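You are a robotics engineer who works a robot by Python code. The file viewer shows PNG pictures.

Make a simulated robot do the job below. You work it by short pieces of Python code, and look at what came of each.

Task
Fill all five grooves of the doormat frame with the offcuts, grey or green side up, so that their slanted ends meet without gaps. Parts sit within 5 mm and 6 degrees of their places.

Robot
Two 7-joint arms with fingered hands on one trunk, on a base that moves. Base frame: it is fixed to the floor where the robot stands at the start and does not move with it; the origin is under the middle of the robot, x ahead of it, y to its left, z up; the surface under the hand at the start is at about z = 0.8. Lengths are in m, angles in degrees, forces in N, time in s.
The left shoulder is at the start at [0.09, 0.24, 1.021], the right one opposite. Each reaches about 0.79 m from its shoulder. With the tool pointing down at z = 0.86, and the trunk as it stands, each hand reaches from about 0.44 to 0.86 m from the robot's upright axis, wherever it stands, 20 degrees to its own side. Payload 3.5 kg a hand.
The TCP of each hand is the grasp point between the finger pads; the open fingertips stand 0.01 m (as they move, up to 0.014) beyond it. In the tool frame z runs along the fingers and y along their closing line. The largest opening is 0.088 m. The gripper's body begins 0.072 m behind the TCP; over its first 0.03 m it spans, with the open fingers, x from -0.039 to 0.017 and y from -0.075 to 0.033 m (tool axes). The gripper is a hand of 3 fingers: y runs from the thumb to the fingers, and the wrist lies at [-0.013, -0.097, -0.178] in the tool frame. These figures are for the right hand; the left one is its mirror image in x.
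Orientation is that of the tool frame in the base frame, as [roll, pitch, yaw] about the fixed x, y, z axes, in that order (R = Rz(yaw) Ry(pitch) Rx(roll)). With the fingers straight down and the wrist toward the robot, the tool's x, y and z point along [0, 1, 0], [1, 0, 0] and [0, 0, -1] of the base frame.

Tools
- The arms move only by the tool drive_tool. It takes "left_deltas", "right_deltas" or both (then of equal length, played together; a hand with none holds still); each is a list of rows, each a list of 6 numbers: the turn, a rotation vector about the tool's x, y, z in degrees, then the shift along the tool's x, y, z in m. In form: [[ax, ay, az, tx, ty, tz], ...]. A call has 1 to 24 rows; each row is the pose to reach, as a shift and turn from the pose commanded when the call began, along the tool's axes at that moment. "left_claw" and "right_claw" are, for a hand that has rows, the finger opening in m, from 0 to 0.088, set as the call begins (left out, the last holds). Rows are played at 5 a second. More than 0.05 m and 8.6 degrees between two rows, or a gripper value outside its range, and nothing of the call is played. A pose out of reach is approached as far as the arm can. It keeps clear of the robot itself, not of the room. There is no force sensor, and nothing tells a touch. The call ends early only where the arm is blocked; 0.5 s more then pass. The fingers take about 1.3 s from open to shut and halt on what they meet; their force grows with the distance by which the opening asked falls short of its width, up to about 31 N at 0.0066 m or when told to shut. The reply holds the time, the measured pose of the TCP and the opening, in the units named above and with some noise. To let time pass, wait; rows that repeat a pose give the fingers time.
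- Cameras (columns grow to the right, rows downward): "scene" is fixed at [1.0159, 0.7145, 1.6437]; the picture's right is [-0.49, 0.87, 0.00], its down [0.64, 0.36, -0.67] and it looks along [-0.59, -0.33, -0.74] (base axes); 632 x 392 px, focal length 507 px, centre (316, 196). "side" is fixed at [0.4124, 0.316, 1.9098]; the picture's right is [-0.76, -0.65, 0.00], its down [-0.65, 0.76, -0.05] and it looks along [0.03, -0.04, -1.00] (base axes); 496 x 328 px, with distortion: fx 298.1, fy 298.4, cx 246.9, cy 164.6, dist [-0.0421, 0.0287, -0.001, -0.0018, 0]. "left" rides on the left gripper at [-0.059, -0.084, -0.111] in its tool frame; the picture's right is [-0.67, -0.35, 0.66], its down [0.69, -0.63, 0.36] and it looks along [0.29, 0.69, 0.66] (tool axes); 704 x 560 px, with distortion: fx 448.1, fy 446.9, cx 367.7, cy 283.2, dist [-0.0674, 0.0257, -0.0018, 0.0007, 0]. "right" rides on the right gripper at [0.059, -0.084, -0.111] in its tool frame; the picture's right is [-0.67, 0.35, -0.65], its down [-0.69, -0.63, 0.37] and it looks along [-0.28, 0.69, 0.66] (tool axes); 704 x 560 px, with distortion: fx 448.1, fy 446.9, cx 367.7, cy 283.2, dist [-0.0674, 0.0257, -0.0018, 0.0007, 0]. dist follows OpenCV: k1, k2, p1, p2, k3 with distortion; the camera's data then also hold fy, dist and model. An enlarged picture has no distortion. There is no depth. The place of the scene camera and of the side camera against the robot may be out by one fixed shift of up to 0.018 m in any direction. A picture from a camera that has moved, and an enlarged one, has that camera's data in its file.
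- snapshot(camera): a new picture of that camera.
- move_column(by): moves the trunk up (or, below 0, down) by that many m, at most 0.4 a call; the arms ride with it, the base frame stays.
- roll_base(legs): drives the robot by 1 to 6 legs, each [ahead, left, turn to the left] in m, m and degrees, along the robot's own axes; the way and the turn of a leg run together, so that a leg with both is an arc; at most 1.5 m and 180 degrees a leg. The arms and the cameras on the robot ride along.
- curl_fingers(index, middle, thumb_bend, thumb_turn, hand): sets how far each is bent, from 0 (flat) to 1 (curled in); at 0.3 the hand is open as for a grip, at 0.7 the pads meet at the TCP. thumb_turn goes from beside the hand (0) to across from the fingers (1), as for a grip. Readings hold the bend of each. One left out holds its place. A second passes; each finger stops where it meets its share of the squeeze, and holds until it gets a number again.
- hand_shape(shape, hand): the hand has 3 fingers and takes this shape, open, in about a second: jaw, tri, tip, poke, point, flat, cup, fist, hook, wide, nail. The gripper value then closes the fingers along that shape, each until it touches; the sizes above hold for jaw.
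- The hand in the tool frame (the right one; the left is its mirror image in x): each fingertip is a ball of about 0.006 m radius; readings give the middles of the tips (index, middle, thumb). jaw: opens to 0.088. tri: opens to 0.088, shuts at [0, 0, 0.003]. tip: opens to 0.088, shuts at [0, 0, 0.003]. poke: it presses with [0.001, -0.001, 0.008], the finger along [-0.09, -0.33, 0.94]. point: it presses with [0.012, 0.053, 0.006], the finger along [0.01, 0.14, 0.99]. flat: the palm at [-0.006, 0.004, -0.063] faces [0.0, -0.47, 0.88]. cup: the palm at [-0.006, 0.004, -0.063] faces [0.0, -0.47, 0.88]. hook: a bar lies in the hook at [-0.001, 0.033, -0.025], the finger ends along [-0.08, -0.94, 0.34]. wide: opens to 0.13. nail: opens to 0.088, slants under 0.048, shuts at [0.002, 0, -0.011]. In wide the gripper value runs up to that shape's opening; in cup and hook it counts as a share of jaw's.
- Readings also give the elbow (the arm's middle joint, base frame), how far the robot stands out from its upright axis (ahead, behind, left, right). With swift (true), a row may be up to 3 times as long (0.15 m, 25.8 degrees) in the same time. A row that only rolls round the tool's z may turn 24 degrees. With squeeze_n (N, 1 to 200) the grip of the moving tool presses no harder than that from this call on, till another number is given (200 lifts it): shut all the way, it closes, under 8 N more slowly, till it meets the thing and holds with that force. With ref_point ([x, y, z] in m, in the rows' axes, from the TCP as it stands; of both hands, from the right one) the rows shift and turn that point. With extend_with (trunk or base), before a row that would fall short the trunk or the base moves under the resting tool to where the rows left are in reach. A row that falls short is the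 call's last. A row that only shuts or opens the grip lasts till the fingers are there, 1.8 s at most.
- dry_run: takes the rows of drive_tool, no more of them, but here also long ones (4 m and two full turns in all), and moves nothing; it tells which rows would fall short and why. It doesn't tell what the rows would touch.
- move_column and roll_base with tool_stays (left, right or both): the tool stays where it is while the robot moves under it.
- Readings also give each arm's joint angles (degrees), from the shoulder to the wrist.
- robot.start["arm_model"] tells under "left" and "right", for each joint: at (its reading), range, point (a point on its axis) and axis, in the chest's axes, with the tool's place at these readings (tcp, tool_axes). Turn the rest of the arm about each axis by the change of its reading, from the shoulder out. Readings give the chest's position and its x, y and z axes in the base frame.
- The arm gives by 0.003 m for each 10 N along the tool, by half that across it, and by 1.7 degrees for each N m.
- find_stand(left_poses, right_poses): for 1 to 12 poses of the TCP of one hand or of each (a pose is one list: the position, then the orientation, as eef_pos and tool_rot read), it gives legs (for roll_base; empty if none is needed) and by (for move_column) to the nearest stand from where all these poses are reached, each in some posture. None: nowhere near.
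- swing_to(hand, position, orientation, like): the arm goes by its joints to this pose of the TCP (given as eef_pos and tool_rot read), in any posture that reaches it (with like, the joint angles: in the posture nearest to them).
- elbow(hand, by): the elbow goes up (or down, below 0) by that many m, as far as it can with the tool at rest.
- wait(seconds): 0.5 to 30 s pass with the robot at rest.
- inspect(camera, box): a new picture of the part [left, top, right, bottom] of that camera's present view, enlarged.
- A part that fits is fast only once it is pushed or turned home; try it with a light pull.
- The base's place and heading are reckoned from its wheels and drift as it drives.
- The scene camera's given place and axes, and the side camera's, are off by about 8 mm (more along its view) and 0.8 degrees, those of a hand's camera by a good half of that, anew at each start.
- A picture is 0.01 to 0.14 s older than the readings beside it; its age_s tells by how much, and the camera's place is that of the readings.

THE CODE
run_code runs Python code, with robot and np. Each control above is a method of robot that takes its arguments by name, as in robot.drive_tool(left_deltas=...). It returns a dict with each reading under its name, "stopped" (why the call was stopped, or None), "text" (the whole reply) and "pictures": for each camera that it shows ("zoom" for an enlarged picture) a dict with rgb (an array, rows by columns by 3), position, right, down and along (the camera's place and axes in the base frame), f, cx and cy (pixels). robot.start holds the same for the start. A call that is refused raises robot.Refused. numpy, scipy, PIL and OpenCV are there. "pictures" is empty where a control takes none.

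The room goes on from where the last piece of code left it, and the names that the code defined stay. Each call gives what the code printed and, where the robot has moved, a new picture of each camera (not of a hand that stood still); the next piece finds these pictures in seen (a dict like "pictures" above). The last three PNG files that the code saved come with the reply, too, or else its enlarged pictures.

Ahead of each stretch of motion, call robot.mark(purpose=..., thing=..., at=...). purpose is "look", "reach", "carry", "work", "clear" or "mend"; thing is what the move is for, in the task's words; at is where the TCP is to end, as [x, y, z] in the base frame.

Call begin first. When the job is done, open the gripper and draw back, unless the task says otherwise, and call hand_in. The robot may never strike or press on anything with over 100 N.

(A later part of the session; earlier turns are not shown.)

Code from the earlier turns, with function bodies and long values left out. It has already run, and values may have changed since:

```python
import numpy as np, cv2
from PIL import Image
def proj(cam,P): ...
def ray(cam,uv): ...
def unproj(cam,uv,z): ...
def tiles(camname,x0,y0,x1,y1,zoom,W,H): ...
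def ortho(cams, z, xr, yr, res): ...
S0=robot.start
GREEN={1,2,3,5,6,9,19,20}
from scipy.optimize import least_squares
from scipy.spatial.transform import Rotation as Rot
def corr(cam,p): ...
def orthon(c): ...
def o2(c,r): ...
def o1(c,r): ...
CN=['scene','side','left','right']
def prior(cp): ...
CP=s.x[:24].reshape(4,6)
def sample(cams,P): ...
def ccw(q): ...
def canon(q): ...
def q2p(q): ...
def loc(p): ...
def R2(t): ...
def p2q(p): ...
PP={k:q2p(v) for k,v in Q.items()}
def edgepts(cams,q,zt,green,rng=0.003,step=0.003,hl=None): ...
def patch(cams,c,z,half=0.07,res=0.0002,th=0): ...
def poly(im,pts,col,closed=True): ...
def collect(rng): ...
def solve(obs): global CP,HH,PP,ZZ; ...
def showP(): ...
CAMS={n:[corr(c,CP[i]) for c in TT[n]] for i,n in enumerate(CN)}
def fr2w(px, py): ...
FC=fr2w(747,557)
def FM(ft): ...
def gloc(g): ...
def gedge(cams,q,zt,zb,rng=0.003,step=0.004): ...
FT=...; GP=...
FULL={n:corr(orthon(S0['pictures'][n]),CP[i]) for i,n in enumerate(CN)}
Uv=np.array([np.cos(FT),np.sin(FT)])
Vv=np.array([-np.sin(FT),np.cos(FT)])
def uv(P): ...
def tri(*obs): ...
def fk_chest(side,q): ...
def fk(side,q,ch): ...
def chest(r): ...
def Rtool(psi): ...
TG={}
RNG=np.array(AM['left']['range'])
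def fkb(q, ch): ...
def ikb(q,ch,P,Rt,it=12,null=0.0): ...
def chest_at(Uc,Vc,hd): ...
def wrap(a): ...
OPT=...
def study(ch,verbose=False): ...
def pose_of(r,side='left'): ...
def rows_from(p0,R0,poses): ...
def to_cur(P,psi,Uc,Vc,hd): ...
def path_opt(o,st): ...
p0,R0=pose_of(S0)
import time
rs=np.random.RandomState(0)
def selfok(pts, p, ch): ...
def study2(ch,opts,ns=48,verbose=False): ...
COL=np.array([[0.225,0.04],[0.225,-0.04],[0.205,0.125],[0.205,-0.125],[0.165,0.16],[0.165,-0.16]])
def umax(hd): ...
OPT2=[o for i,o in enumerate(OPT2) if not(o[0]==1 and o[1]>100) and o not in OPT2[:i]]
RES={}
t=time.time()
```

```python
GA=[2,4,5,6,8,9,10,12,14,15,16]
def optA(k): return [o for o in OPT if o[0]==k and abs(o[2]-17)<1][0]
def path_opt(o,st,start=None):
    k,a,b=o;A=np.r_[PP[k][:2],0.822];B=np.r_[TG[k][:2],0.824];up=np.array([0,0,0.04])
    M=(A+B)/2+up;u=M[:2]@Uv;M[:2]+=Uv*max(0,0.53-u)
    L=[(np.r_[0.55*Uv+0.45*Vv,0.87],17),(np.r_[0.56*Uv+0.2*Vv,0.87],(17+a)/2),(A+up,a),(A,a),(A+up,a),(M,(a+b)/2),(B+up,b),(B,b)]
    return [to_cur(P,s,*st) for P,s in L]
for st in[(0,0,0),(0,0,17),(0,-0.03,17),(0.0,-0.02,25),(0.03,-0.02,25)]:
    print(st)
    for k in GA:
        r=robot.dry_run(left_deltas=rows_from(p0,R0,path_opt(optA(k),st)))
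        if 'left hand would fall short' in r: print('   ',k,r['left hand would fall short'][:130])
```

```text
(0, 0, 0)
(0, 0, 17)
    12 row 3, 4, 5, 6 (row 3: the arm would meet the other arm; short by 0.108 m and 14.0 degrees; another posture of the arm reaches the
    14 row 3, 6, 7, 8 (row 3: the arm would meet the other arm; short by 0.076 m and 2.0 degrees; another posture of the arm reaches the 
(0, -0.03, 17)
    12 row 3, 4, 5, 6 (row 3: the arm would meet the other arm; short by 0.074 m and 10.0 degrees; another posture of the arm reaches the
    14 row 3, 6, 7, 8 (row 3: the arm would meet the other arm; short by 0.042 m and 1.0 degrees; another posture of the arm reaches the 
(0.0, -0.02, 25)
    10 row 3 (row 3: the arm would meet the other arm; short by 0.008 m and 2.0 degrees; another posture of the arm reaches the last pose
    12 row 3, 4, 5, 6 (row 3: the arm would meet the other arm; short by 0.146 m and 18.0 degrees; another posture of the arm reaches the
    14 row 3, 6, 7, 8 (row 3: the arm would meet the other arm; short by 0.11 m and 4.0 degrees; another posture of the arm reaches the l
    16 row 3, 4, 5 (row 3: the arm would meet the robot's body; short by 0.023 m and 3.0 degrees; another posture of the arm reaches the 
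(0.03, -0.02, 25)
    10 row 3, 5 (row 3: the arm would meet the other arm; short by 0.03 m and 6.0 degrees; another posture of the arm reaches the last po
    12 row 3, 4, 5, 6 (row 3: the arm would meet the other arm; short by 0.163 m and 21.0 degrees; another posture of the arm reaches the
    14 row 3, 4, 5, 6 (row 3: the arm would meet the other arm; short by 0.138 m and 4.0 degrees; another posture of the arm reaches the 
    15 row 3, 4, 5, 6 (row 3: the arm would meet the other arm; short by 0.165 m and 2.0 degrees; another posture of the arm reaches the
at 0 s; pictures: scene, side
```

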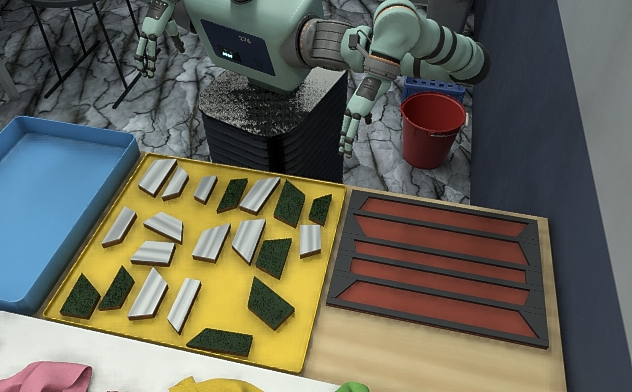

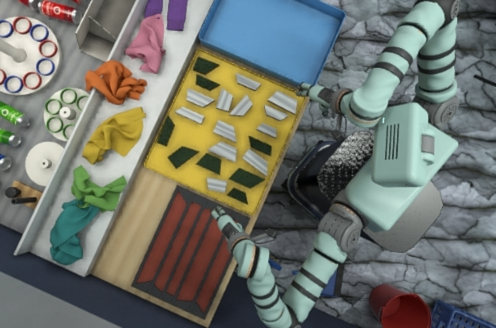

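```python
# ---------- generic edge tracking ----------
THK={0:0.0158,1:0.0121}; ZFLOOR=0.8085; ZG=0.8105; ZRIB=0.8162
def body(p,zb): return (Rot.from_euler('z',p[2]).as_matrix(),np.r_[p[:2],zb])
POSE={k:body(PP[k],ZFLOOR) for k in PP}     # where each offcut is (bottom centre)
PLACED=set();HELD=None
def piece_edges(k,pose,campos):
    g=int(k in GREEN);q=loc(PP[k]);out=[];cl=pose[0].T@(campos-pose[1])
    for e in range(4):
        a,b=q[e],q[(e+1)%4];u=(b-a)/np.linalg.norm(b-a);n=np.array([u[1],-u[0]]);d=cl-np.r_[(a+b)/2,THK[g]]
        fc=d[:2]@n>0
        if g: out.append((np.r_[a,THK[1]-0.0011*fc],np.r_[b,THK[1]-0.0011*fc],np.r_[n,0],'gf' if fc else 'gb'))
        else: out.append((np.r_[a,THK[0]],np.r_[b,THK[0]],np.r_[n,0],'grey'))
    return out
def frame_edges(campos):
    out=[]
    for g in GP:
        q=gloc(g)@FM(FT).T+FC
        for e in range(4):
            a,b=q[e],q[(e+1)%4];u=(b-a)/np.linalg.norm(b-a);n=np.array([u[1],-u[0]]);z=ZG if (campos[:2]-(a+b)/2)@n<0 else ZRIB
            out.append((np.r_[a,z],np.r_[b,z],np.r_[n,0],'red'))
    return out
def detect(cams,edges,pose,rng=0.002,step=0.003,mar=0.004):
    res=[];ts=np.arange(-rng-0.0008,rng+0.0008+1e-9,0.0001);R,t=pose;c0=cams[0];M=np.stack([c0['right'],c0['down'],c0['along']])
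    for a,b,n,ty in edges:
        L=np.linalg.norm(b-a);u=(b-a)/L;ss=np.arange(mar,L-mar,step)
        if not len(ss): continue
        P=a+(ss[None,:]+np.array([-0.0008,-0.0004,0,0.0004,0.0008])[:,None]).reshape(-1)[:,None,None]*u+ts[None,:,None]*n
        im,ok=sample(cams,P@R.T+t)
        im=im.reshape(5,len(ss),len(ts),3).mean(0);ok=ok.reshape(5,len(ss),-1).all((0,2))
        if not ok.any(): continue
        r,g,bl=im[...,0],im[...,1],im[...,2]
        sig={'grey':bl,'gf':g+bl-2*r,'gb':g+bl-2*r,'red':r-0.5*(g+bl)}[ty]
        for i in np.where(ok)[0]:
            c=im[i,:6].mean(0);v=sig[i]
            if ty=='grey':
                if not(np.ptp(c)<24 and c.min()>85): continue
                need=35
            elif ty=='red':
                if not(c[0]-c[1]>22 and c[1]<0.68*c[0] and c[2]>0.62*c[1]): continue
                need=20
            else:
                if not(c[1]>c[0]+5 and c[1]>c[2]+5 and c.max()<100): continue
                need=35
                o=im[i,-4:].mean(0)
                if ty=='gb' and np.ptp(o)<12 and o.max()<100: v=g[i]-r[i]-bl[i]*0.9;v=-v if False else (g[i]-0.5*r[i]-0.5*bl[i]);need=9
            v=cv2.GaussianBlur(v[None].astype(np.float32),(0,0),1.2)[0];d=v[:-8]-v[8:]
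            if d.max()<need: continue
            j=np.argmax(d>max(need,0.5*d.max()));j=j+np.argmax(d[j:j+8])
            gr=-np.gradient(v);j=j+np.argmax(gr[j:j+9])
            if j<7 or j>len(ts)-8: continue
            w=np.clip(gr[j-3:j+4],0,None)**2;tt=(w*ts[j-3:j+4]).sum()/w.sum()
            ci=im[i,j-6];co=im[i,j+6]
            if ty=='red' and not(np.ptp(co)<22 and co.max()<95 and co[1]-co[2]<8): continue
            if ty=='gf' and not(co[0]>co[1]+12): continue
            if ty=='grey' and not(np.ptp(ci)<24 and ci.min()>85): continue
            Pw=R@(a+ss[i]*u+tt*n)+t;d=M@(Pw-c0['position'])
            res.append(np.r_[a,u,d/np.linalg.norm(d),{'grey':1,'red':1,'gf':1.3,'gb':2.5}[ty],Pw])
    return np.array(res).reshape(-1,13)
def eres(ob,R,t,Rc,pc):
    a=ob[:,:3]@R.T+t;u=ob[:,3:6]@R.T;d=ob[:,6:9]@Rc.T;m=np.cross(u,d);m/=np.linalg.norm(m,axis=1)[:,None]
    return np.einsum('ni,ni->n',a-pc,m)
def camR(c): return np.stack([c['right'],c['down'],c['along']],1)
def setcam(c,Rc,pc):
    c=dict(c);c['right'],c['down'],c['along']=Rc.T;c['position']=pc;return c
I3=(np.eye(3),np.zeros(3))
def rob(r): return np.sign(r)*np.sqrt(np.log1p(r*r))
def localize(cams,Rc,pc,rngs=(0.004,0.002,0.001),skip=(),sp=(0.01,0.004)):
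    R0_,p0_=Rc,pc
    for rng in rngs:
        cs=[setcam(c,Rc,pc) for c in cams];obs=[detect(cs,frame_edges(pc),I3,rng,0.005,0.007)]
        for k in POSE:
            if k==HELD or k in skip: continue
            o=detect(cs,piece_edges(k,POSE[k],pc),POSE[k],rng)
            o[:,:3]=o[:,:3]@POSE[k][0].T+POSE[k][1];o[:,3:6]=o[:,3:6]@POSE[k][0].T;obs.append(o)
        ob=np.vstack(obs);dist=np.linalg.norm(ob[:,10:]-pc,axis=1);sg=ob[:,9]*np.clip(dist*0.0006,0.00012,0.0003)*max(1,rng/0.001)
        f=lambda x:np.r_[0.5*rob(eres(ob,*I3,Rot.from_rotvec(x[:3]).as_matrix()@R0_,p0_+x[3:])/sg),x[:3]/sp[0],x[3:]/sp[1]]
        s=least_squares(f,np.r_[Rot.from_matrix(Rc@R0_.T).as_rotvec(),pc-p0_],x_scale=[0.01]*3+[0.002]*3)
        Rc=Rot.from_rotvec(s.x[:3]).as_matrix()@R0_;pc=p0_+s.x[3:]
    r=eres(ob,*I3,Rc,pc);sd=np.sqrt(np.diag(np.linalg.inv(s.jac.T@s.jac)))
    return Rc,pc,dict(n=len(ob),mad=round(float(np.median(abs(r)))*1e3,3),d=np.round(np.r_[np.degrees(s.x[:3]),s.x[3:]*1e3],2),sd=np.round(sd[3:]*1e3,2))
c=FULL['left'];print(localize([c],camR(c),c['position'])[2]);print(localize(CAMS['left'],camR(c),c['position'])[2])
# fingertips in the left camera
c=orthon(S0['pictures']['left']);p0,R0=pose_of(S0)
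print('cam in tool',R0.T@(c['position']-p0),R0.T@camR(c))
im=cv2.resize(c['rgb'],None,fx=2,fy=2,interpolation=cv2.INTER_CUBIC)
for t in S0['left_fingertips']:
    P=p0+R0@np.array(t);px=proj(c,P);rr=0.006/np.linalg.norm(P-c['position'])*448
    cv2.circle(im,tuple(np.round(px*2+0.5).astype(int)),int(rr*2),(255,0,0),1,cv2.LINE_AA)
Image.fromarray(im[380:,400:1100]).save('a.png')
# ---------- paths ----------
def sstep(x): x=np.clip(x,0,1);return x*x*(3-2*x)
def trap(x,a=0.25):
    x=np.clip(x,0,1);v=1/(1-a)
    return np.where(x<a,v*x*x/(2*a),np.where(x>1-a,1-v*(1-x)**2/(2*a),v*(x-a/2)))
def arc(P0,s0,P1,s1,ztop,up=0,dn=0,bulge=np.zeros(2),vmax=0.046,wmax=8.3):
    # up / dn: rows that go straight up at the start / straight down at the end
    P0=np.asarray(P0,float);P1=np.asarray(P1,float)
    for N in range(3+up+dn,60):
        i=np.arange(0,N+1.);h=trap((i-up)/(N-up-dn));xy=P0[:2]+h[:,None]*(P1-P0)[:2]+(4*h*(1-h))[:,None]*bulge
        nu=min(up+3,N/2);nd=min(dn+3,N/2)
        if ztop is None: z=P0[2]+(P1[2]-P0[2])*sstep(i/N)
        else: z=P0[2]+(ztop-P0[2])*(1-(1-np.clip(i/nu,0,1))**1.7)+(P1[2]-ztop)*sstep((i-(N-nd))/nd)
        P=np.c_[xy,z];ps=s0+(s1-s0)*h
        if np.linalg.norm(np.diff(P,axis=0),axis=1).max()<=vmax and abs(np.diff(ps)).max()<=wmax: break
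    return P[1:],ps[1:]
A=np.r_[PP[4][:2],0.862]
Pl,sl=arc(p0,0,A,optA(4)[1],None);print(len(Pl))
pr,Rr=pose_of(S0,'right');h=trap(np.arange(1,len(Pl)+1)/len(Pl))
Pr=pr+h[:,None]*(np.array([0.37,-0.32,1.05])-pr)
LR=rows_from(p0,R0,[(P,Rtool(s)) for P,s in zip(Pl,sl)]);RR=rows_from(pr,Rr,[(P,Rr) for P in Pr])
print(robot.dry_run(left_deltas=LR,right_deltas=RR)['text'],np.linalg.norm(np.diff(Pr,axis=0),axis=1).max())
print('stool',unproj(FULL['scene'],np.array([[275,258],[110,233]])/2.4,0.0))
```

```text
{'n': 318, 'mad': 0.101, 'd': array([-0.12,  0.05, -0.  ,  0.22,  0.57, -0.67]), 'sd': array([0.44, 0.79, 0.56])}
{'n': 895, 'mad': 0.078, 'd': array([ 0.07, -0.04,  0.04, -0.31, -0.48, -0.28]), 'sd': array([0.17, 0.21, 0.22])}
cam in tool [-0.0585 -0.0841 -0.1123] [[-0.6687  0.6867  0.285 ]
 [-0.3498 -0.6288  0.6945]
 [ 0.6561  0.3647  0.6607]]
10
right hand would fall short: row 1, 2, 3, 4, 5, 6, 7, 8, 9, 10 (row 1: the arm would meet the robot's body; short by 0.009 m and 0.0 degrees; another posture of the arm reaches the last pose; with extend_with the robot looks for a place from which the rows are in reach)
left fingertips at the last pose, as now bent (base frame): [[0.486, 0.348, 0.863], [0.499, 0.354, 0.862], [0.441, 0.436, 0.864]]
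right fingertips at the last pose, as now bent (base frame): [[0.419, -0.315, 1.05], [0.42, -0.329, 1.049], [0.32, -0.32, 1.051]] 0.04589406352314718
stool [[-0.3103 -1.2193  0.    ]
 [-0.1939 -1.5949  0.    ]]
at 0 s; pictures: scene, side, a.png
```

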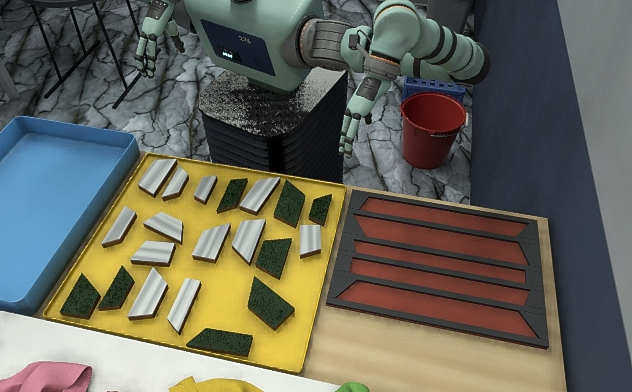

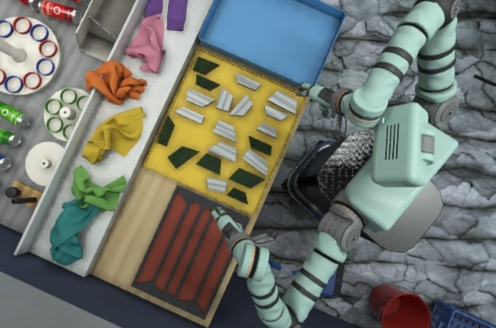

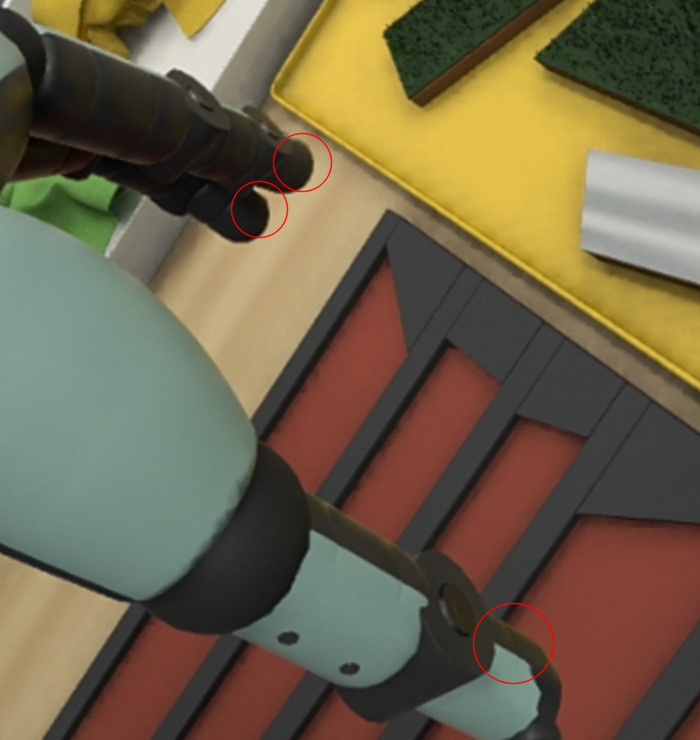

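```python
for tgt,bul,ps in[([0.42,-0.30,1.05],0.05,0),([0.42,-0.30,1.05],0.09,0),([0.45,-0.30,1.02],0.07,0),([0.42,-0.30,1.05],0.07,-25),([0.42,-0.30,1.05],0.07,25)]:
    Pr=pr+h[:,None]*(np.array(tgt)-pr)+(4*h*(1-h))[:,None]*np.array([bul,0,0])
    RR=rows_from(pr,Rr,[(P,Rot.from_euler('z',ps*t,degrees=True).as_matrix()@Rr) for P,t in zip(Pr,h)])
    print(tgt,bul,ps,robot.dry_run(left_deltas=LR,right_deltas=RR)['text'].split('\n')[0][:150],np.linalg.norm(np.diff(Pr,axis=0),axis=1).max())
```

```text
[0.42, -0.3, 1.05] 0.05 0 every row is in reach 0.04499641635607095
[0.42, -0.3, 1.05] 0.09 0 every row is in reach 0.05203017239598152
[0.45, -0.3, 1.02] 0.07 0 every row is in reach 0.05071917604045066
[0.42, -0.3, 1.05] 0.07 -25 every row is in reach 0.04817861370174761
[0.42, -0.3, 1.05] 0.07 25 right hand would fall short: row 8, 9, 10 (row 8: joint 7 at its end (1 is at the shoulder); short by 0.012 m and 1.0 degrees; another posture of the  0.04817861370174761
at 0 s; pictures: scene, side
```

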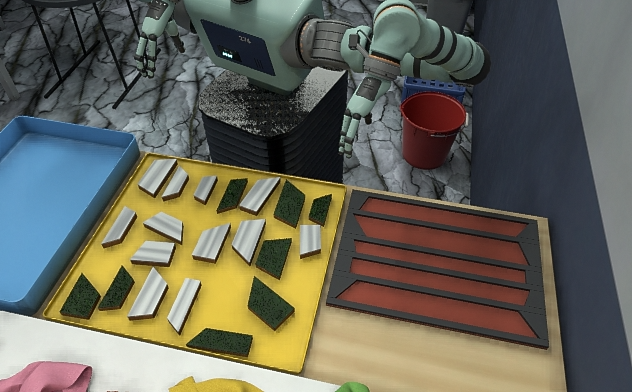

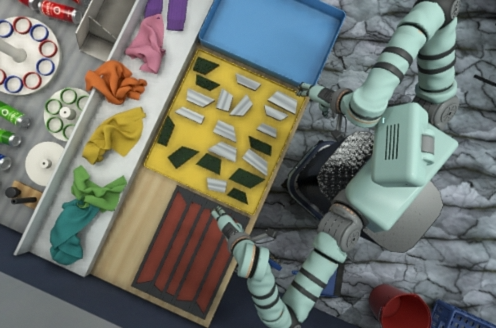

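```python
Pr=pr+h[:,None]*(np.array([0.42,-0.30,1.05])-pr)+(4*h*(1-h))[:,None]*np.array([0.05,0,0])
RR=rows_from(pr,Rr,[(P,Rot.from_euler('z',-15*t,degrees=True).as_matrix()@Rr) for P,t in zip(Pr,h)])
CMD=[p0.copy(),R0.copy()];LOG=[]
def drive(poses,claw=None,**kw):
    global last
    a=dict(left_deltas=rows_from(*CMD,poses),**kw)
    if claw is not None: a['left_claw']=float(claw)
    r=robot.drive_tool(**a);last=r
    CMD[0],CMD[1]=np.array(poses[-1][0],float),poses[-1][1]
    p,R=pose_of(r);LOG.append((CMD[0].copy(),CMD[1].copy(),r))
    print('t',r['time_s'],'stop',r['stopped'],'err mm',np.round((p-CMD[0])*1e3,1),'deg',np.round(np.degrees(Rot.from_matrix(R@CMD[1].T).as_rotvec()),2),'open',r['left_opening'],'q',r['left_joint angles'],'elbow',r['left_elbow'])
    return r
robot.mark(purpose='reach',thing='grey offcut for the nearest groove',at=list(map(float,A)))
r=drive([(P,Rtool(s)) for P,s in zip(Pl,sl)],0.052,right_deltas=RR)
print(r['text'])
```

```text
t 3.3 stop None err mm [-0.8 -2.1  4.6] deg [-0.12 -0.19 -0.05] open 0.0516 q [2.7, 97.5, 14.9, 104.2, 144.8, -73.1, -30.5] elbow [0.1421, 0.5367, 1.0501]
time_s: 3.3
left_eef_pos: [0.4663, 0.3918, 0.8666]
left_tool_rot: [179.8, -0.1, 30.0]
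left_opening: 0.0516
left_shape: jaw
left_bend: [0.46, 0.46, 0.47, 1.0]
left_fingertips: [[-0.0055, 0.0316, 0.0025], [0.0089, 0.0321, 0.0032], [-0.0005, -0.0332, 0.0029]]
left_joint angles: [2.7, 97.5, 14.9, 104.2, 144.8, -73.1, -30.5]
left_elbow: [0.1421, 0.5367, 1.0501]
right_eef_pos: [0.4204, -0.299, 1.0527]
right_tool_rot: [-179.9, -0.1, 74.9]
right_opening: 0.0874
right_shape: jaw
right_bend: [0.3, 0.3, 0.3, 0.97]
right_fingertips: [[0.005, 0.049, 0.0028], [-0.0082, 0.0502, 0.0032], [-0.0003, -0.0497, 0.0008]]
right_joint angles: [141.7, 108.2, -83.7, 134.5, -122.5, 113.4, -147.7]
right_elbow: [0.1639, -0.5103, 1.1416]
left joints allow a turn about the tool's z of: [40.0, -150.0]
right joints allow a turn about the tool's z of: [310.0, -20.0]
trunk travel left (down, up): [-0.114, 0.341]
robot x, y, heading: [-0.0007, 0.0046, 0.3]
stands out: [0.509, 0.239, 0.601, 0.581]
chest position: [0.0631, 0.0008, 1.0249]
chest axes: [[0.953, -0.0002, -0.303], [0.0, 1.0, -0.0004], [0.303, 0.0004, 0.953]]
at 3 s; pictures: scene, right, left, side
```

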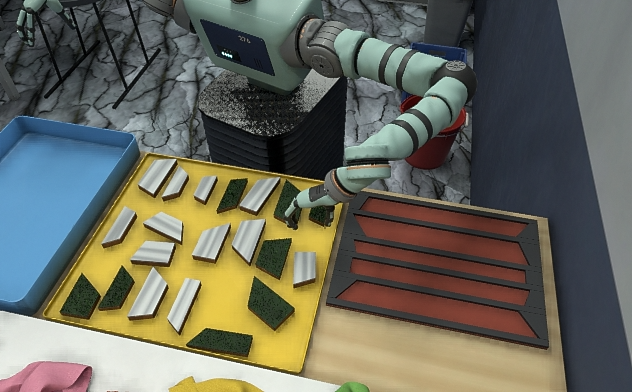

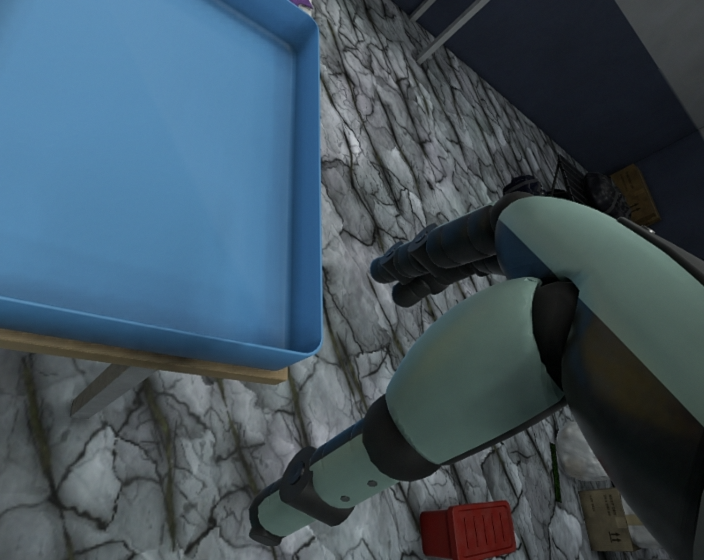

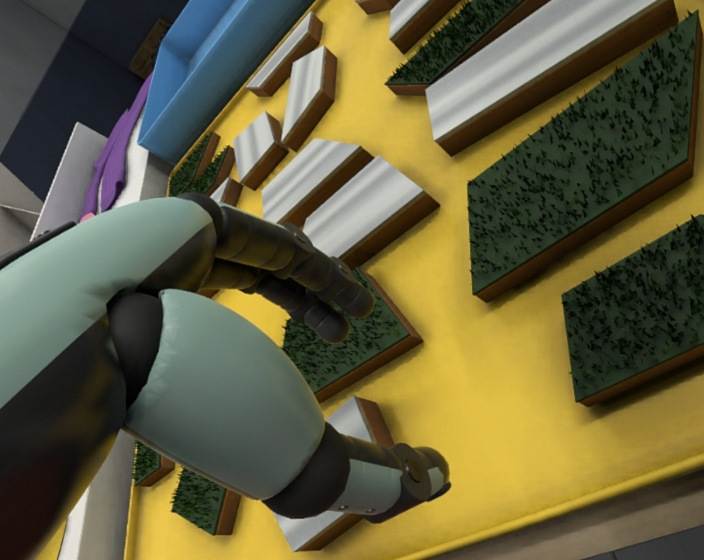

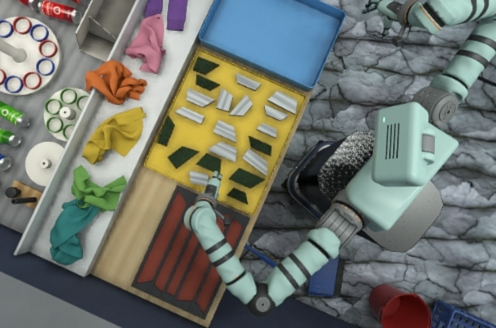

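```python
CMD[0],CMD[1]=np.array([0.4663,0.3918,0.8666]),Rtool(optA(4)[1])
def handpics(n=2,box=(0,0,704,560)):
    out=[];x0,y0,x1,y1=box;w=(x1-x0)/n;h=(y1-y0)/n
    for i in range(n):
        for j in range(n):
            r=robot.inspect(camera='left',box=[int(max(0,x0+i*w-12)),int(max(0,y0+j*h-10)),int(min(704,x0+(i+1)*w+12)),int(min(560,y0+(j+1)*h+10))]);out.append(orthon(r['pictures']['zoom']))
    return out,r
def fixedpic(n,P,zoom=6):
    i=CN.index(n);H,W=FULL[n]['rgb'].shape[:2];c=proj(FULL[n],P);w,h=W/zoom,H/zoom
    x=np.clip(c[0]-w/2,0,W-w-1);y=np.clip(c[1]-h/2,0,H-h-1)
    return corr(orthon(robot.inspect(camera=n,box=[int(x),int(y),int(x+w),int(y+h)])['pictures']['zoom']),CP[i])
H1,rr=handpics(3)
print([np.round(c['position'],4) for c in H1[:4]],[k for k in rr if 'eef' in k])
cN0=orthon(S0['pictures']['left']);Rw0,pw0,_=localize(CAMS['left'],camR(FULL['left']),FULL['left']['position'])
c=H1[0];Rg=camR(c)@camR(cN0).T@Rw0;pg=c['position']+camR(c)@camR(cN0).T@(pw0-cN0['position'])
Rw1,pw1,info=localize(H1,Rg,pg,(0.005,0.003,0.0015,0.001));print(info)
print('corr0',np.degrees(Rot.from_matrix(Rw0@camR(cN0).T).as_rotvec()),(pw0-cN0['position'])*1e3)
print('corr1',np.degrees(Rot.from_matrix(Rw1@camR(c).T).as_rotvec()),(pw1-c['position'])*1e3)
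p1,R1=pose_of(last);print('cam in tool',R1.T@(c['position']-p1))
fs=fixedpic('scene',p1);fd=fixedpic('side',p1)
ims=[]
for cc in(fs,fd):
    im=cv2.resize(cc['rgb'],None,fx=2,fy=2,interpolation=cv2.INTER_CUBIC)
    for t in last['left_fingertips']:
        P=p1+R1@np.array(t);px=proj(cc,P);rr_=0.006/np.linalg.norm(P-cc['position'])*cc['f']
        cv2.circle(im,tuple(np.round(px*2+0.5).astype(int)),int(rr_*2),(255,0,0),1,cv2.LINE_AA)
    ims.append(im)
Image.fromarray(ims[0]).save('a.png');Image.fromarray(ims[1]).save('b.png')
ft=orthon(robot.inspect(camera='left',box=[240,260,520,540])['pictures']['zoom'])
Image.fromarray(cv2.resize(ft['rgb'],None,fx=2,fy=2,interpolation=cv2.INTER_CUBIC)).save('c.png')
```

```text
[array([0.3718, 0.4367, 0.9772]), array([0.3718, 0.4367, 0.9772]), array([0.3718, 0.4367, 0.9772]), array([0.3718, 0.4367, 0.9772])] []
{'n': 673, 'mad': 0.098, 'd': array([ 0.03,  0.07, -0.01, -1.24, -2.89,  0.58]), 'sd': array([0.13, 0.12, 0.14])}
corr0 [0.2693 0.1603 0.0864] [ 3.6061 -0.6523 -5.0208]
corr1 [ 0.3075 -0.0867  0.0723] [ 0.0181 -6.3309 -4.435 ]
cam in tool [-0.0592 -0.0857 -0.111 ]
at 3 s; pictures: a.png, b.png, c.png
```

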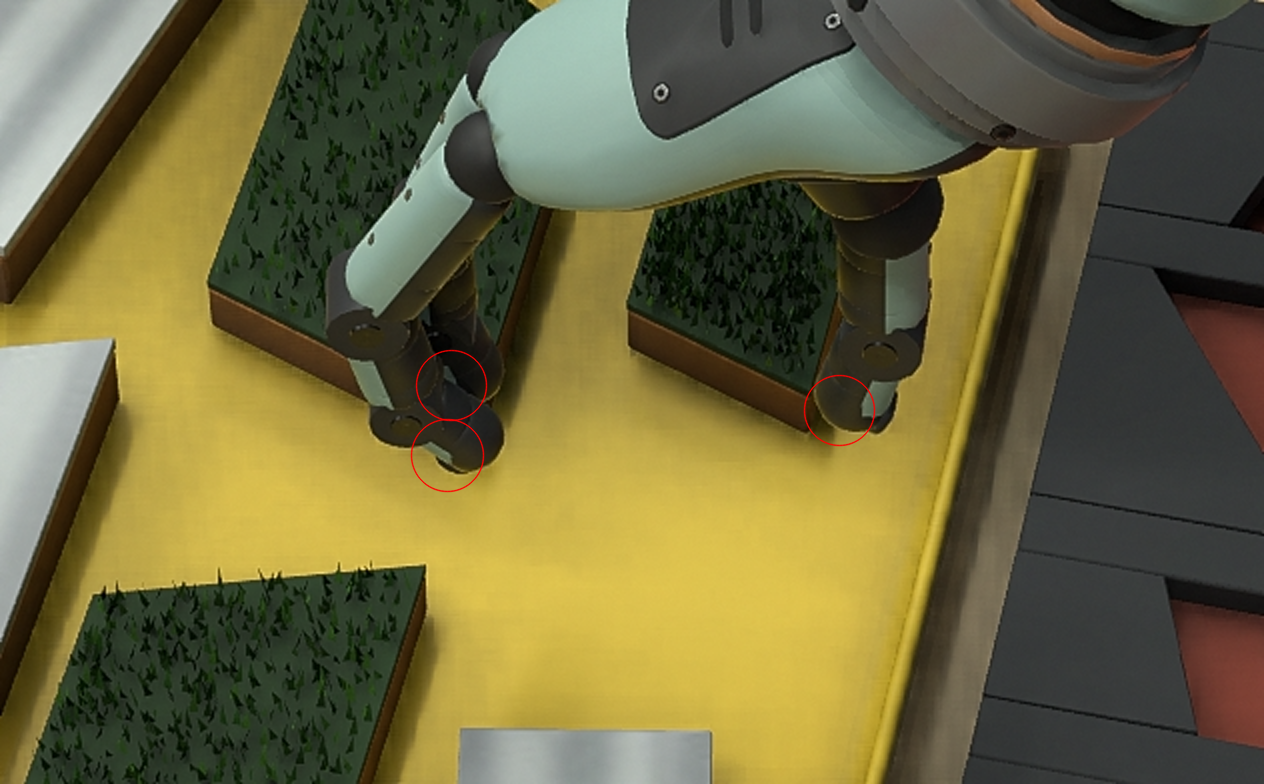

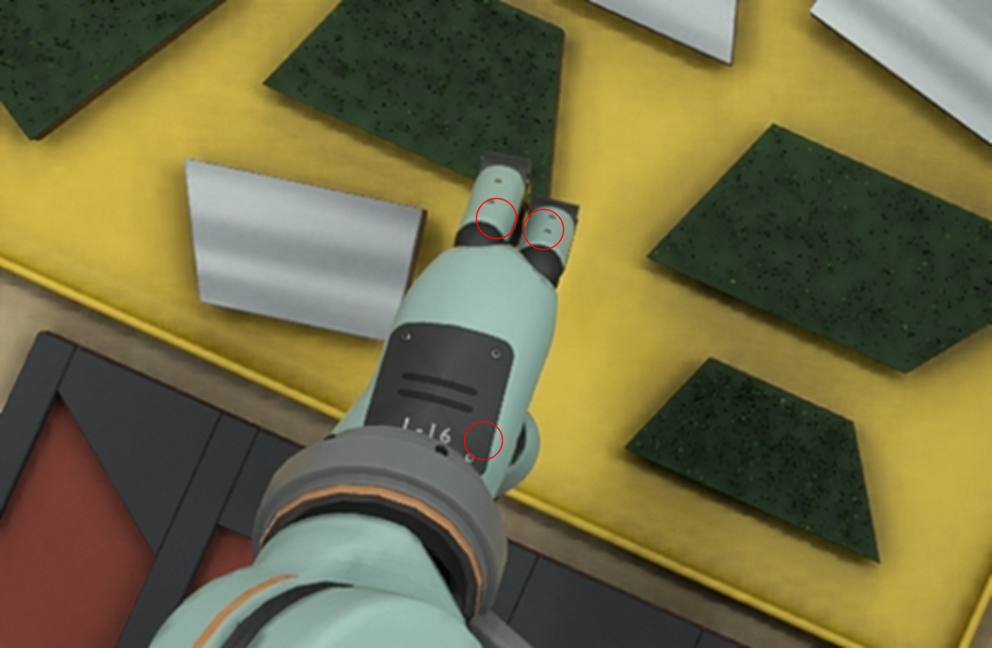

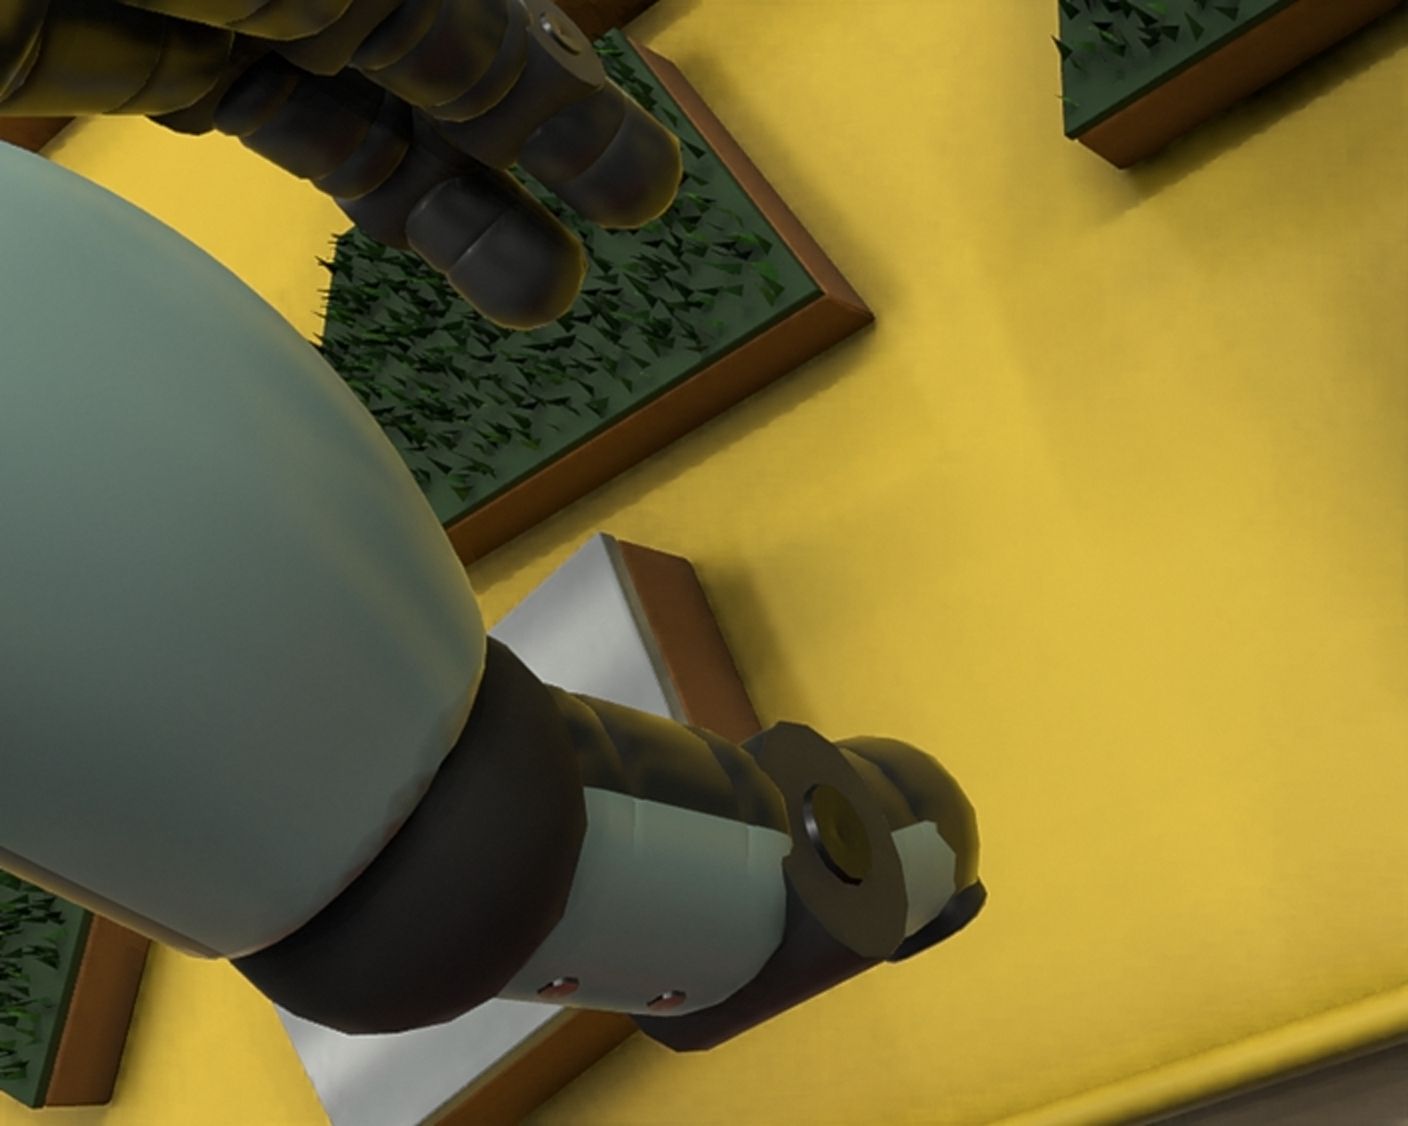

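```python
ftw=setcam(ft,Rw1,pw1)
def circ(pts):
    pts=np.array(pts,float);A=np.c_[2*pts,np.ones(len(pts))];s=np.linalg.lstsq(A,(pts**2).sum(1),rcond=None)[0];return s[:2],np.sqrt(s[2]+s[:2]@s[:2])
hc=[circ([(668,128),(682,165),(672,203),(640,226),(605,226)]),circ([(575,232),(586,268),(570,310),(530,329),(495,321)]),circ([(850,740),(888,738),(935,762),(968,802),(979,850)])]
sc=[circ([(497,348),(504,372),(500,392)]),circ([(490,408),(503,430),(499,455),(480,471),(460,473)]),circ([(816,380),(816,405),(830,424),(856,431)])]
print(hc,sc)
tips=np.array(last['left_fingertips']);W=[]
for i in range(3):
    P=tri((ftw,(hc[i][0]-0.5)/2),(fs,(sc[i][0]-0.5)/2));W.append(P)
    print(i,'world-robot mm',np.round((P-(p1+R1@tips[i]))*1e3,2),'radius',hc[i][1]/2/ftw['f']*np.linalg.norm(P-pw1),sc[i][1]/2/fs['f']*np.linalg.norm(P-fs['position']),'miss px',proj(ftw,P)*2+0.5-hc[i][0],proj(fs,P)*2+0.5-sc[i][0])
# hand-eye from the two poses: world = robot + t ; camera = nominal + tool offset
c=H1[0];d0=pw0-cN0['position'];d1=pw1-c['position']
A_=np.block([[np.eye(2),R0[:2,:2]],[np.eye(2),R1[:2,:2]]]);print('t, cam offset',np.linalg.solve(A_,np.r_[d0[:2],d1[:2]])*1e3)
for i in range(4): print(robot.snapshot(camera='left')['pictures']['left']['position'])
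print('FK',fk('left',last['left_joint angles'],chest(last))[0],p1, c['position']-R1@np.array([-0.059,-0.084,-0.111]))
```

```text
[(array([622.0601, 167.9912]), np.float64(60.62021119655267)), (array([525.2493, 267.9601]), np.float64(61.16465098695265)), (array([867.3437, 849.1087]), np.float64(111.32066040601408))] [(array([456.3644, 372.8729]), np.float64(47.64358994990548)), (array([466.8159, 436.7021]), np.float64(36.87901912683513)), (array([852.4836, 392.596 ]), np.float64(38.57975349478344))]
0 world-robot mm [-2.83 -0.24 -0.51] radius 0.0057159065339701 0.007996421113906815 miss px [-1.1641 -5.6858] [2.3317 2.2812]
1 world-robot mm [-4.38  1.28  1.01] radius 0.0058889936487392 0.006132493758048485 miss px [0.0663 0.3223] [-0.1407 -0.1261]
2 world-robot mm [-2.59  1.21  2.51] radius 0.008313821464638646 0.006441171562636227 miss px [-0.8655 -2.9901] [1.0765 0.4373]
t, cam offset [-3.1056 -0.3843 -0.268   6.7118]
[0.3718 0.4367 0.9772]
[0.3718 0.4367 0.9772]
[0.3718 0.4367 0.9772]
[0.3718 0.4367 0.9772]
FK [0.4624 0.3917 0.8679] [0.4663 0.3918 0.8666] [0.4653 0.3932 0.8666]
at 3 s; pictures: none, as the robot has not moved
```

```python
XN=(R1.T@camR(H1[0]),np.array([-0.059,-0.084,-0.111]))
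XN=(Rot.from_matrix([R1.T@camR(H1[0]),R0.T@camR(cN0)]).mean().as_matrix(),XN[1])
def tool_nom(c): R=camR(c)@XN[0].T;return c['position']-R@XN[1],R
CAL=[(tool_nom(cN0),Rw0,pw0),(tool_nom(H1[0]),Rw1,pw1)]
def rayres(c,px,P):
    d=ray(c,np.array(px,float));d/=np.linalg.norm(d);v=P-c['position'];return v-(v@d)*d
def f(x):
    Rx=Rot.from_rotvec(x[:3]).as_matrix()@XN[0];px=XN[1]+x[3:6];Rw=Rot.from_rotvec(x[6:9]).as_matrix();t=x[9:12];r=list(x[6:9]/0.002)
    for (p,R),Rc,pc in CAL:
        pw=Rw@(p-p1)+p1+t;r+=list((pw+Rw@R@px-pc)/0.0005)+list(Rot.from_matrix(Rw@R@Rx@Rc.T).as_rotvec()/0.001)
    Rt=Rw1@Rx.T;pt=pw1-Rt@px
    for i in(0,1): r+=list(rayres(ftw,(hc[i][0]-0.5)/2,pt+Rt@tips[i])/0.0003)
    for i in(1,2): r+=list(rayres(fs,(sc[i][0]-0.5)/2,pt+Rt@tips[i])/0.0004)
    return np.array(r)
s=least_squares(f,np.zeros(12),x_scale=0.001);x=s.x
print(np.degrees(x[:3]),x[3:6]*1e3,np.degrees(x[6:9]),x[9:]*1e3,np.round(s.fun,1))
XC=(Rot.from_rotvec(x[:3]).as_matrix()@XN[0],XN[1]+x[3:6]);TW=x[9:].copy()
def tool_from_cam(Rc,pc): R=Rc@XC[0].T;return pc-R@XC[1],R
print('tool in world',tool_from_cam(Rw1,pw1)[0])
# finger model: balls in the tool frame
def balls(o):
    af=np.radians(40+(0.052-o)*780);at=np.radians(14+(0.052-o)*1050);B=[]
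    for x in(-0.0055,0.009):
        for t in np.linspace(0,1,5): B.append([x+np.sign(x)*0.0015*t,o/2+0.006+0.017*t*np.sin(af),-0.017*t*np.cos(af),0.006+0.0007*t,0])
    for t in np.linspace(0,1,5): B.append([0,-o/2-0.007-0.021*t*np.sin(at),-0.021*t*np.cos(at),0.0068+0.0007*t,1])
    return np.array(B)
def pdist(P,q,ztop):
    e=np.roll(q,-1,0)-q;v=P[:,None,:2]-q;t=np.clip((v*e).sum(-1)/(e*e).sum(-1),0,1);d=np.linalg.norm(v-t[...,None]*e,axis=-1).min(1)
    ins=((e[:,0]*v[...,1]-e[:,1]*v[...,0])>0).all(1);d=np.where(ins,0,d);return np.hypot(d,np.maximum(P[:,2]-ztop,0))
def wq(k): R,t=POSE[k];return (np.c_[loc(PP[k]),np.zeros(4)]@R.T+t)[:,:2]
def clear(xy,psi,zb,o,others,rim=True,gtop=0.016):
    B=balls(o);P=np.r_[xy,zb]+B[:,:3]@Rtool(psi).T;d=np.full(len(B),0.03)
    for j in others: d=np.minimum(d,pdist(P,wq(j),POSE[j][1][2]+(gtop if j in GREEN else 0.016))-B[:,3])
    if rim:
        w=uv(P);dd=np.minimum(np.minimum(0.8365-w[:,0],0.2835-w[:,1]),w[:,1]+0.1955);d=np.minimum(d,np.hypot(np.maximum(dd,0),np.maximum(P[:,2]-0.819,0))-B[:,3])
    return d[B[:,4]==0].min(),d[B[:,4]==1].min()
HB={0:0.0125,1:0.011}
def centroid(k):
    q=loc(PP[k]);c=q[:,0]*np.roll(q[:,1],-1)-np.roll(q[:,0],-1)*q[:,1];return ((q+np.roll(q,-1,0))*c[:,None]).sum(0)/(3*c.sum())
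def bestgrasp(k,psi,others,mar=0.008):
    p=PP[k];q=loc(p);lo=max(q[0,0],q[3,0])+0.013;hi=min(q[1,0],q[2,0])-0.013;out=[];R,t=POSE[k]
    for s in np.arange(lo,hi+1e-6,0.002):
        xy=(t+R@np.array([s,0,0]))[:2];c=clear(xy,psi,ZFLOOR+HB[int(k in GREEN)],p[3]+mar,others)
        out.append((min(min(c),0.004)-0.08*abs(s-centroid(k)[0]),s,c))
    return max(out)[1:]
ORDER=[4,6,8,14,2,16,10,5,9,15,12,7,11,19,1,17,20,3,18,13]
PSI={k:optA(k)[1] for k in range(1,21)}
for k in(7,11,17,20,3,18,13): PSI[k]-=180
PSI[1]=20
for i,k in enumerate(ORDER):
    s,c=bestgrasp(k,PSI[k],ORDER[i+1:]);print(k,round(PSI[k]),'s %.1f (cog %.1f) finger %.1f thumb %.1f'%(s*1e3,centroid(k)[0]*1e3,c[0]*1e3,c[1]*1e3))
```

```text
[ 0.1785  0.211  -0.0851] [-0.2809  6.5204  5.3698] [ 0.0463 -0.0066 -0.0065] [-2.9462 -0.3137  0.639 ] [ 0.4 -0.1 -0.1 -0.1 -0.3  0.5 -0.2  0.2 -0.1  0.1  0.3 -0.5 -0.  -0.2  0.1 -0.  -0.4  0.2 -0.1 -0.2  0.   0.8 -0.6 -0.3 -0.8  1.6 -0. ]
tool in world [0.4622 0.3928 0.8674]
4 -60 s -21.0 (cog 0.1) finger 2.4 thumb 10.1
6 -73 s -1.1 (cog -0.5) finger 3.7 thumb 2.2
8 -85 s 20.0 (cog 0.4) finger -0.1 thumb 30.0
14 1 s -6.6 (cog 0.3) finger 4.3 thumb 30.0
2 -12 s 1.0 (cog 0.7) finger 16.8 thumb 22.3
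16 -73 s 0.3 (cog 0.2) finger 6.6 thumb 30.0
10 -73 s 0.2 (cog 0.0) finger 7.6 thumb 10.0
5 -73 s -0.7 (cog 0.3) finger 30.0 thumb 6.0
9 -73 s -0.7 (cog 0.2) finger 30.0 thumb 30.0
15 24 s -12.6 (cog -0.2) finger 4.6 thumb 30.0
12 -76 s -1.6 (cog 0.0) finger 8.6 thumb -0.5
7 -73 s 7.8 (cog -0.4) finger 0.2 thumb 0.4
11 -73 s 0.5 (cog 0.0) finger 30.0 thumb 30.0
19 -73 s -11.4 (cog -0.3) finger 4.8 thumb 5.2
1 20 s 0.6 (cog -0.3) finger -5.5 thumb 30.0
17 -73 s 0.5 (cog -0.2) finger 2.8 thumb 30.0
20 -70 s -0.1 (cog -0.9) finger 7.2 thumb 30.0
3 -73 s -0.6 (cog 0.0) finger 30.0 thumb 30.0
18 -73 s -0.3 (cog -0.3) finger 30.0 thumb 30.0
13 -73 s 0.0 (cog 0.6) finger 30.0 thumb 30.0
at 3 s; pictures: none, as the robot has not moved
```

```python
HB={0:0.013,1:0.0115}
def bestgrasp(k,psi,others,mar=0.006,gtop=0.016):
    p=PP[k];q=loc(p);lo=max(q[0,0],q[3,0])+0.013;hi=min(q[1,0],q[2,0])-0.013;out=[];R,t=POSE[k];yv=Rtool(psi)[:2,1]
    for s in np.arange(lo,hi+1e-6,0.002):
      for dl in(-0.0015,-0.00075,0,0.00075,0.0015):
        xy=(t+R@np.array([s,0,0]))[:2]+dl*yv;c=clear(xy,psi,ZFLOOR+HB[int(k in GREEN)],p[3]+mar,others,gtop=gtop)
        out.append((min(min(c),0.003)-0.09*abs(s-centroid(k)[0])-0.4*abs(dl),s,dl,c))
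    return max(out)[1:]
ORDER=[4,6,9,8,14,2,16,10,5,15,12,7,11,19,1,17,20,3,18,13]
for i,k in enumerate(ORDER):
    s,dl,c=bestgrasp(k,PSI[k],ORDER[i+1:]);print(k,round(PSI[k]),'s %.1f (cog %.1f) dl %.1f finger %.1f thumb %.1f'%(s*1e3,centroid(k)[0]*1e3,dl*1e3,c[0]*1e3,c[1]*1e3))
for s in(-0.015,-0.01,-0.005,0,0.005,0.01,0.015):
    print(s,np.array(clear((POSE[4][1]+POSE[4][0]@np.array([s,0,0]))[:2],-60,ZFLOOR+0.013,0.048,[3,6,5]))*1e3,np.array(clear((POSE[4][1]+POSE[4][0]@np.array([s,0,0]))[:2],-60,ZFLOOR+0.013,0.048,[3,6,5],gtop=0.012))*1e3)
```

```text
4 -60 s -21.0 (cog 0.1) dl 0.0 finger 2.7 thumb 11.0
6 -73 s -1.1 (cog -0.5) dl 0.0 finger 4.5 thumb 3.0
9 -73 s -24.7 (cog 0.2) dl 1.5 finger 4.9 thumb 2.4
8 -85 s 0.0 (cog 0.4) dl 0.0 finger 30.0 thumb 30.0
14 1 s -0.6 (cog 0.3) dl 0.0 finger 3.1 thumb 30.0
2 -12 s 1.0 (cog 0.7) dl 0.0 finger 17.4 thumb 22.8
16 -73 s 0.3 (cog 0.2) dl 0.0 finger 7.3 thumb 30.0
10 -73 s 0.2 (cog 0.0) dl 0.0 finger 8.3 thumb 30.0
5 -73 s -0.7 (cog 0.3) dl 0.0 finger 30.0 thumb 7.0
15 24 s -10.6 (cog -0.2) dl 0.0 finger 2.9 thumb 30.0
12 -76 s -1.6 (cog 0.0) dl 1.5 finger 8.3 thumb 1.8
7 -73 s 9.8 (cog -0.4) dl -1.5 finger 2.3 thumb 2.1
11 -73 s 0.5 (cog 0.0) dl 0.0 finger 30.0 thumb 30.0
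19 -73 s -9.4 (cog -0.3) dl 0.0 finger 3.9 thumb 6.0
1 20 s 0.6 (cog -0.3) dl 0.0 finger -5.0 thumb 30.0
17 -73 s 0.5 (cog -0.2) dl 0.0 finger 3.4 thumb 30.0
20 -70 s -0.1 (cog -0.9) dl 0.0 finger 8.0 thumb 30.0
3 -73 s -0.6 (cog 0.0) dl 0.0 finger 30.0 thumb 30.0
18 -73 s -0.3 (cog -0.3) dl 0.0 finger 30.0 thumb 30.0
13 -73 s 0.0 (cog 0.6) dl 0.0 finger 30.0 thumb 30.0
-0.015 [-1.7773  9.7585] [1.019  9.7585]
-0.01 [-1.9633  8.7569] [0.8815 8.7569]
-0.005 [-1.1257  7.7214] [1.8283 7.7214]
0 [-1.2175  6.6106] [1.1205 6.6106]
0.005 [-2.1063  5.5031] [0.8453 5.5031]
0.01 [-1.2927  4.4   ] [1.79 4.4 ]
0.015 [-0.3752  3.3026] [2.4439 3.3026]
at 3 s; pictures: none, as the robot has not moved
```

```python
pw,Rw=tool_from_cam(Rw1,pw1);OFF=pw-CMD[0]
def rv(Ra,Rb): return np.degrees(Rot.from_matrix(Ra@Rb.T).as_rotvec())
print(OFF,rv(Rw,CMD[1]))
def psi_of(R): return np.degrees(np.arctan2(R[1,1],R[0,1]))
def gpose(k,s,dl,psi):
    R,t=POSE[k];P=t+R@np.array([s,0,0])+dl*Rtool(psi)[:,1];P[2]=ZFLOOR+HB[int(k in GREEN)]+0.003;return P
k=4;G=gpose(k,-0.005,-0.002,PSI[k]);Pc=G-OFF
robot.mark(purpose='reach',thing='grey offcut for the nearest groove',at=list(map(float,Pc)))
P0=CMD[0].copy()
poses=[(np.r_[P0[:2]+(Pc-P0)[:2]*a,P0[2]+(Pc-P0)[2]*b],Rtool(PSI[k])) for a,b in[(0.6,0.2),(1,0.55),(1,0.85),(1,1)]]
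r=drive(poses,0.048);print(r['left_fingertips'])
DATA=[]
def look(n=3,rngs=(0.003,0.0015,0.001),skip=(),quiet=False):
    global HC,TOOL
    H,_=handpics(n);pn,Rn=tool_nom(H[0]);pg=pn+TW;Rc=Rn@XC[0];pc=pg+Rn@XC[1]
    Rc,pc,info=localize(H,Rc,pc,rngs,skip,sp=(0.004,0.002));HC=[setcam(c,Rc,pc) for c in H];TOOL=tool_from_cam(Rc,pc)
    DATA.append((CMD[0].copy(),CMD[1].copy(),pn,Rn,*TOOL,info))
    if not quiet: print('loc',info,'\n  world-cmd mm',np.round((TOOL[0]-CMD[0])*1e3,2),'deg',np.round(rv(TOOL[1],CMD[1]),2),'world-nom',np.round((TOOL[0]-pn)*1e3,2),np.round(rv(TOOL[1],Rn),2))
    return TOOL
look();print('miss',(TOOL[0]-G)*1e3)
a=fixedpic('scene',G);b=robot.inspect(camera='left',box=[200,220,560,540])['pictures']['zoom']
Image.fromarray(cv2.resize(a['rgb'],None,fx=2,fy=2,interpolation=cv2.INTER_CUBIC)).save('a.png')
```

```text
[-0.0041  0.001   0.0008] [-0.0042 -0.1721 -0.0868]
t 4.5 stop None err mm [-0.   1.5 -3.1] deg [-0.17 -0.1  -0.05] open 0.0477 q [6.6, 94.3, 6.0, 104.7, 139.8, -68.5, -33.9] elbow [0.1449, 0.5387, 1.0309]
[[-0.0047, 0.0286, 0.0033], [0.0089, 0.0308, 0.0029], [-0.0001, -0.0311, 0.0029]]
loc {'n': 540, 'mad': 0.079, 'd': array([ 0.04,  0.03,  0.03, -1.82, -0.71,  0.07]), 'sd': array([0.13, 0.12, 0.14])} 
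  world-cmd mm [-4.4   1.44  0.58] deg [-0.1  -0.06 -0.07] world-nom [-4.81 -0.91  0.63] [0.04 0.03 0.03]
miss [-0.2882  0.4032 -0.2247]
at 4 s; pictures: scene, left, side, a.png
```

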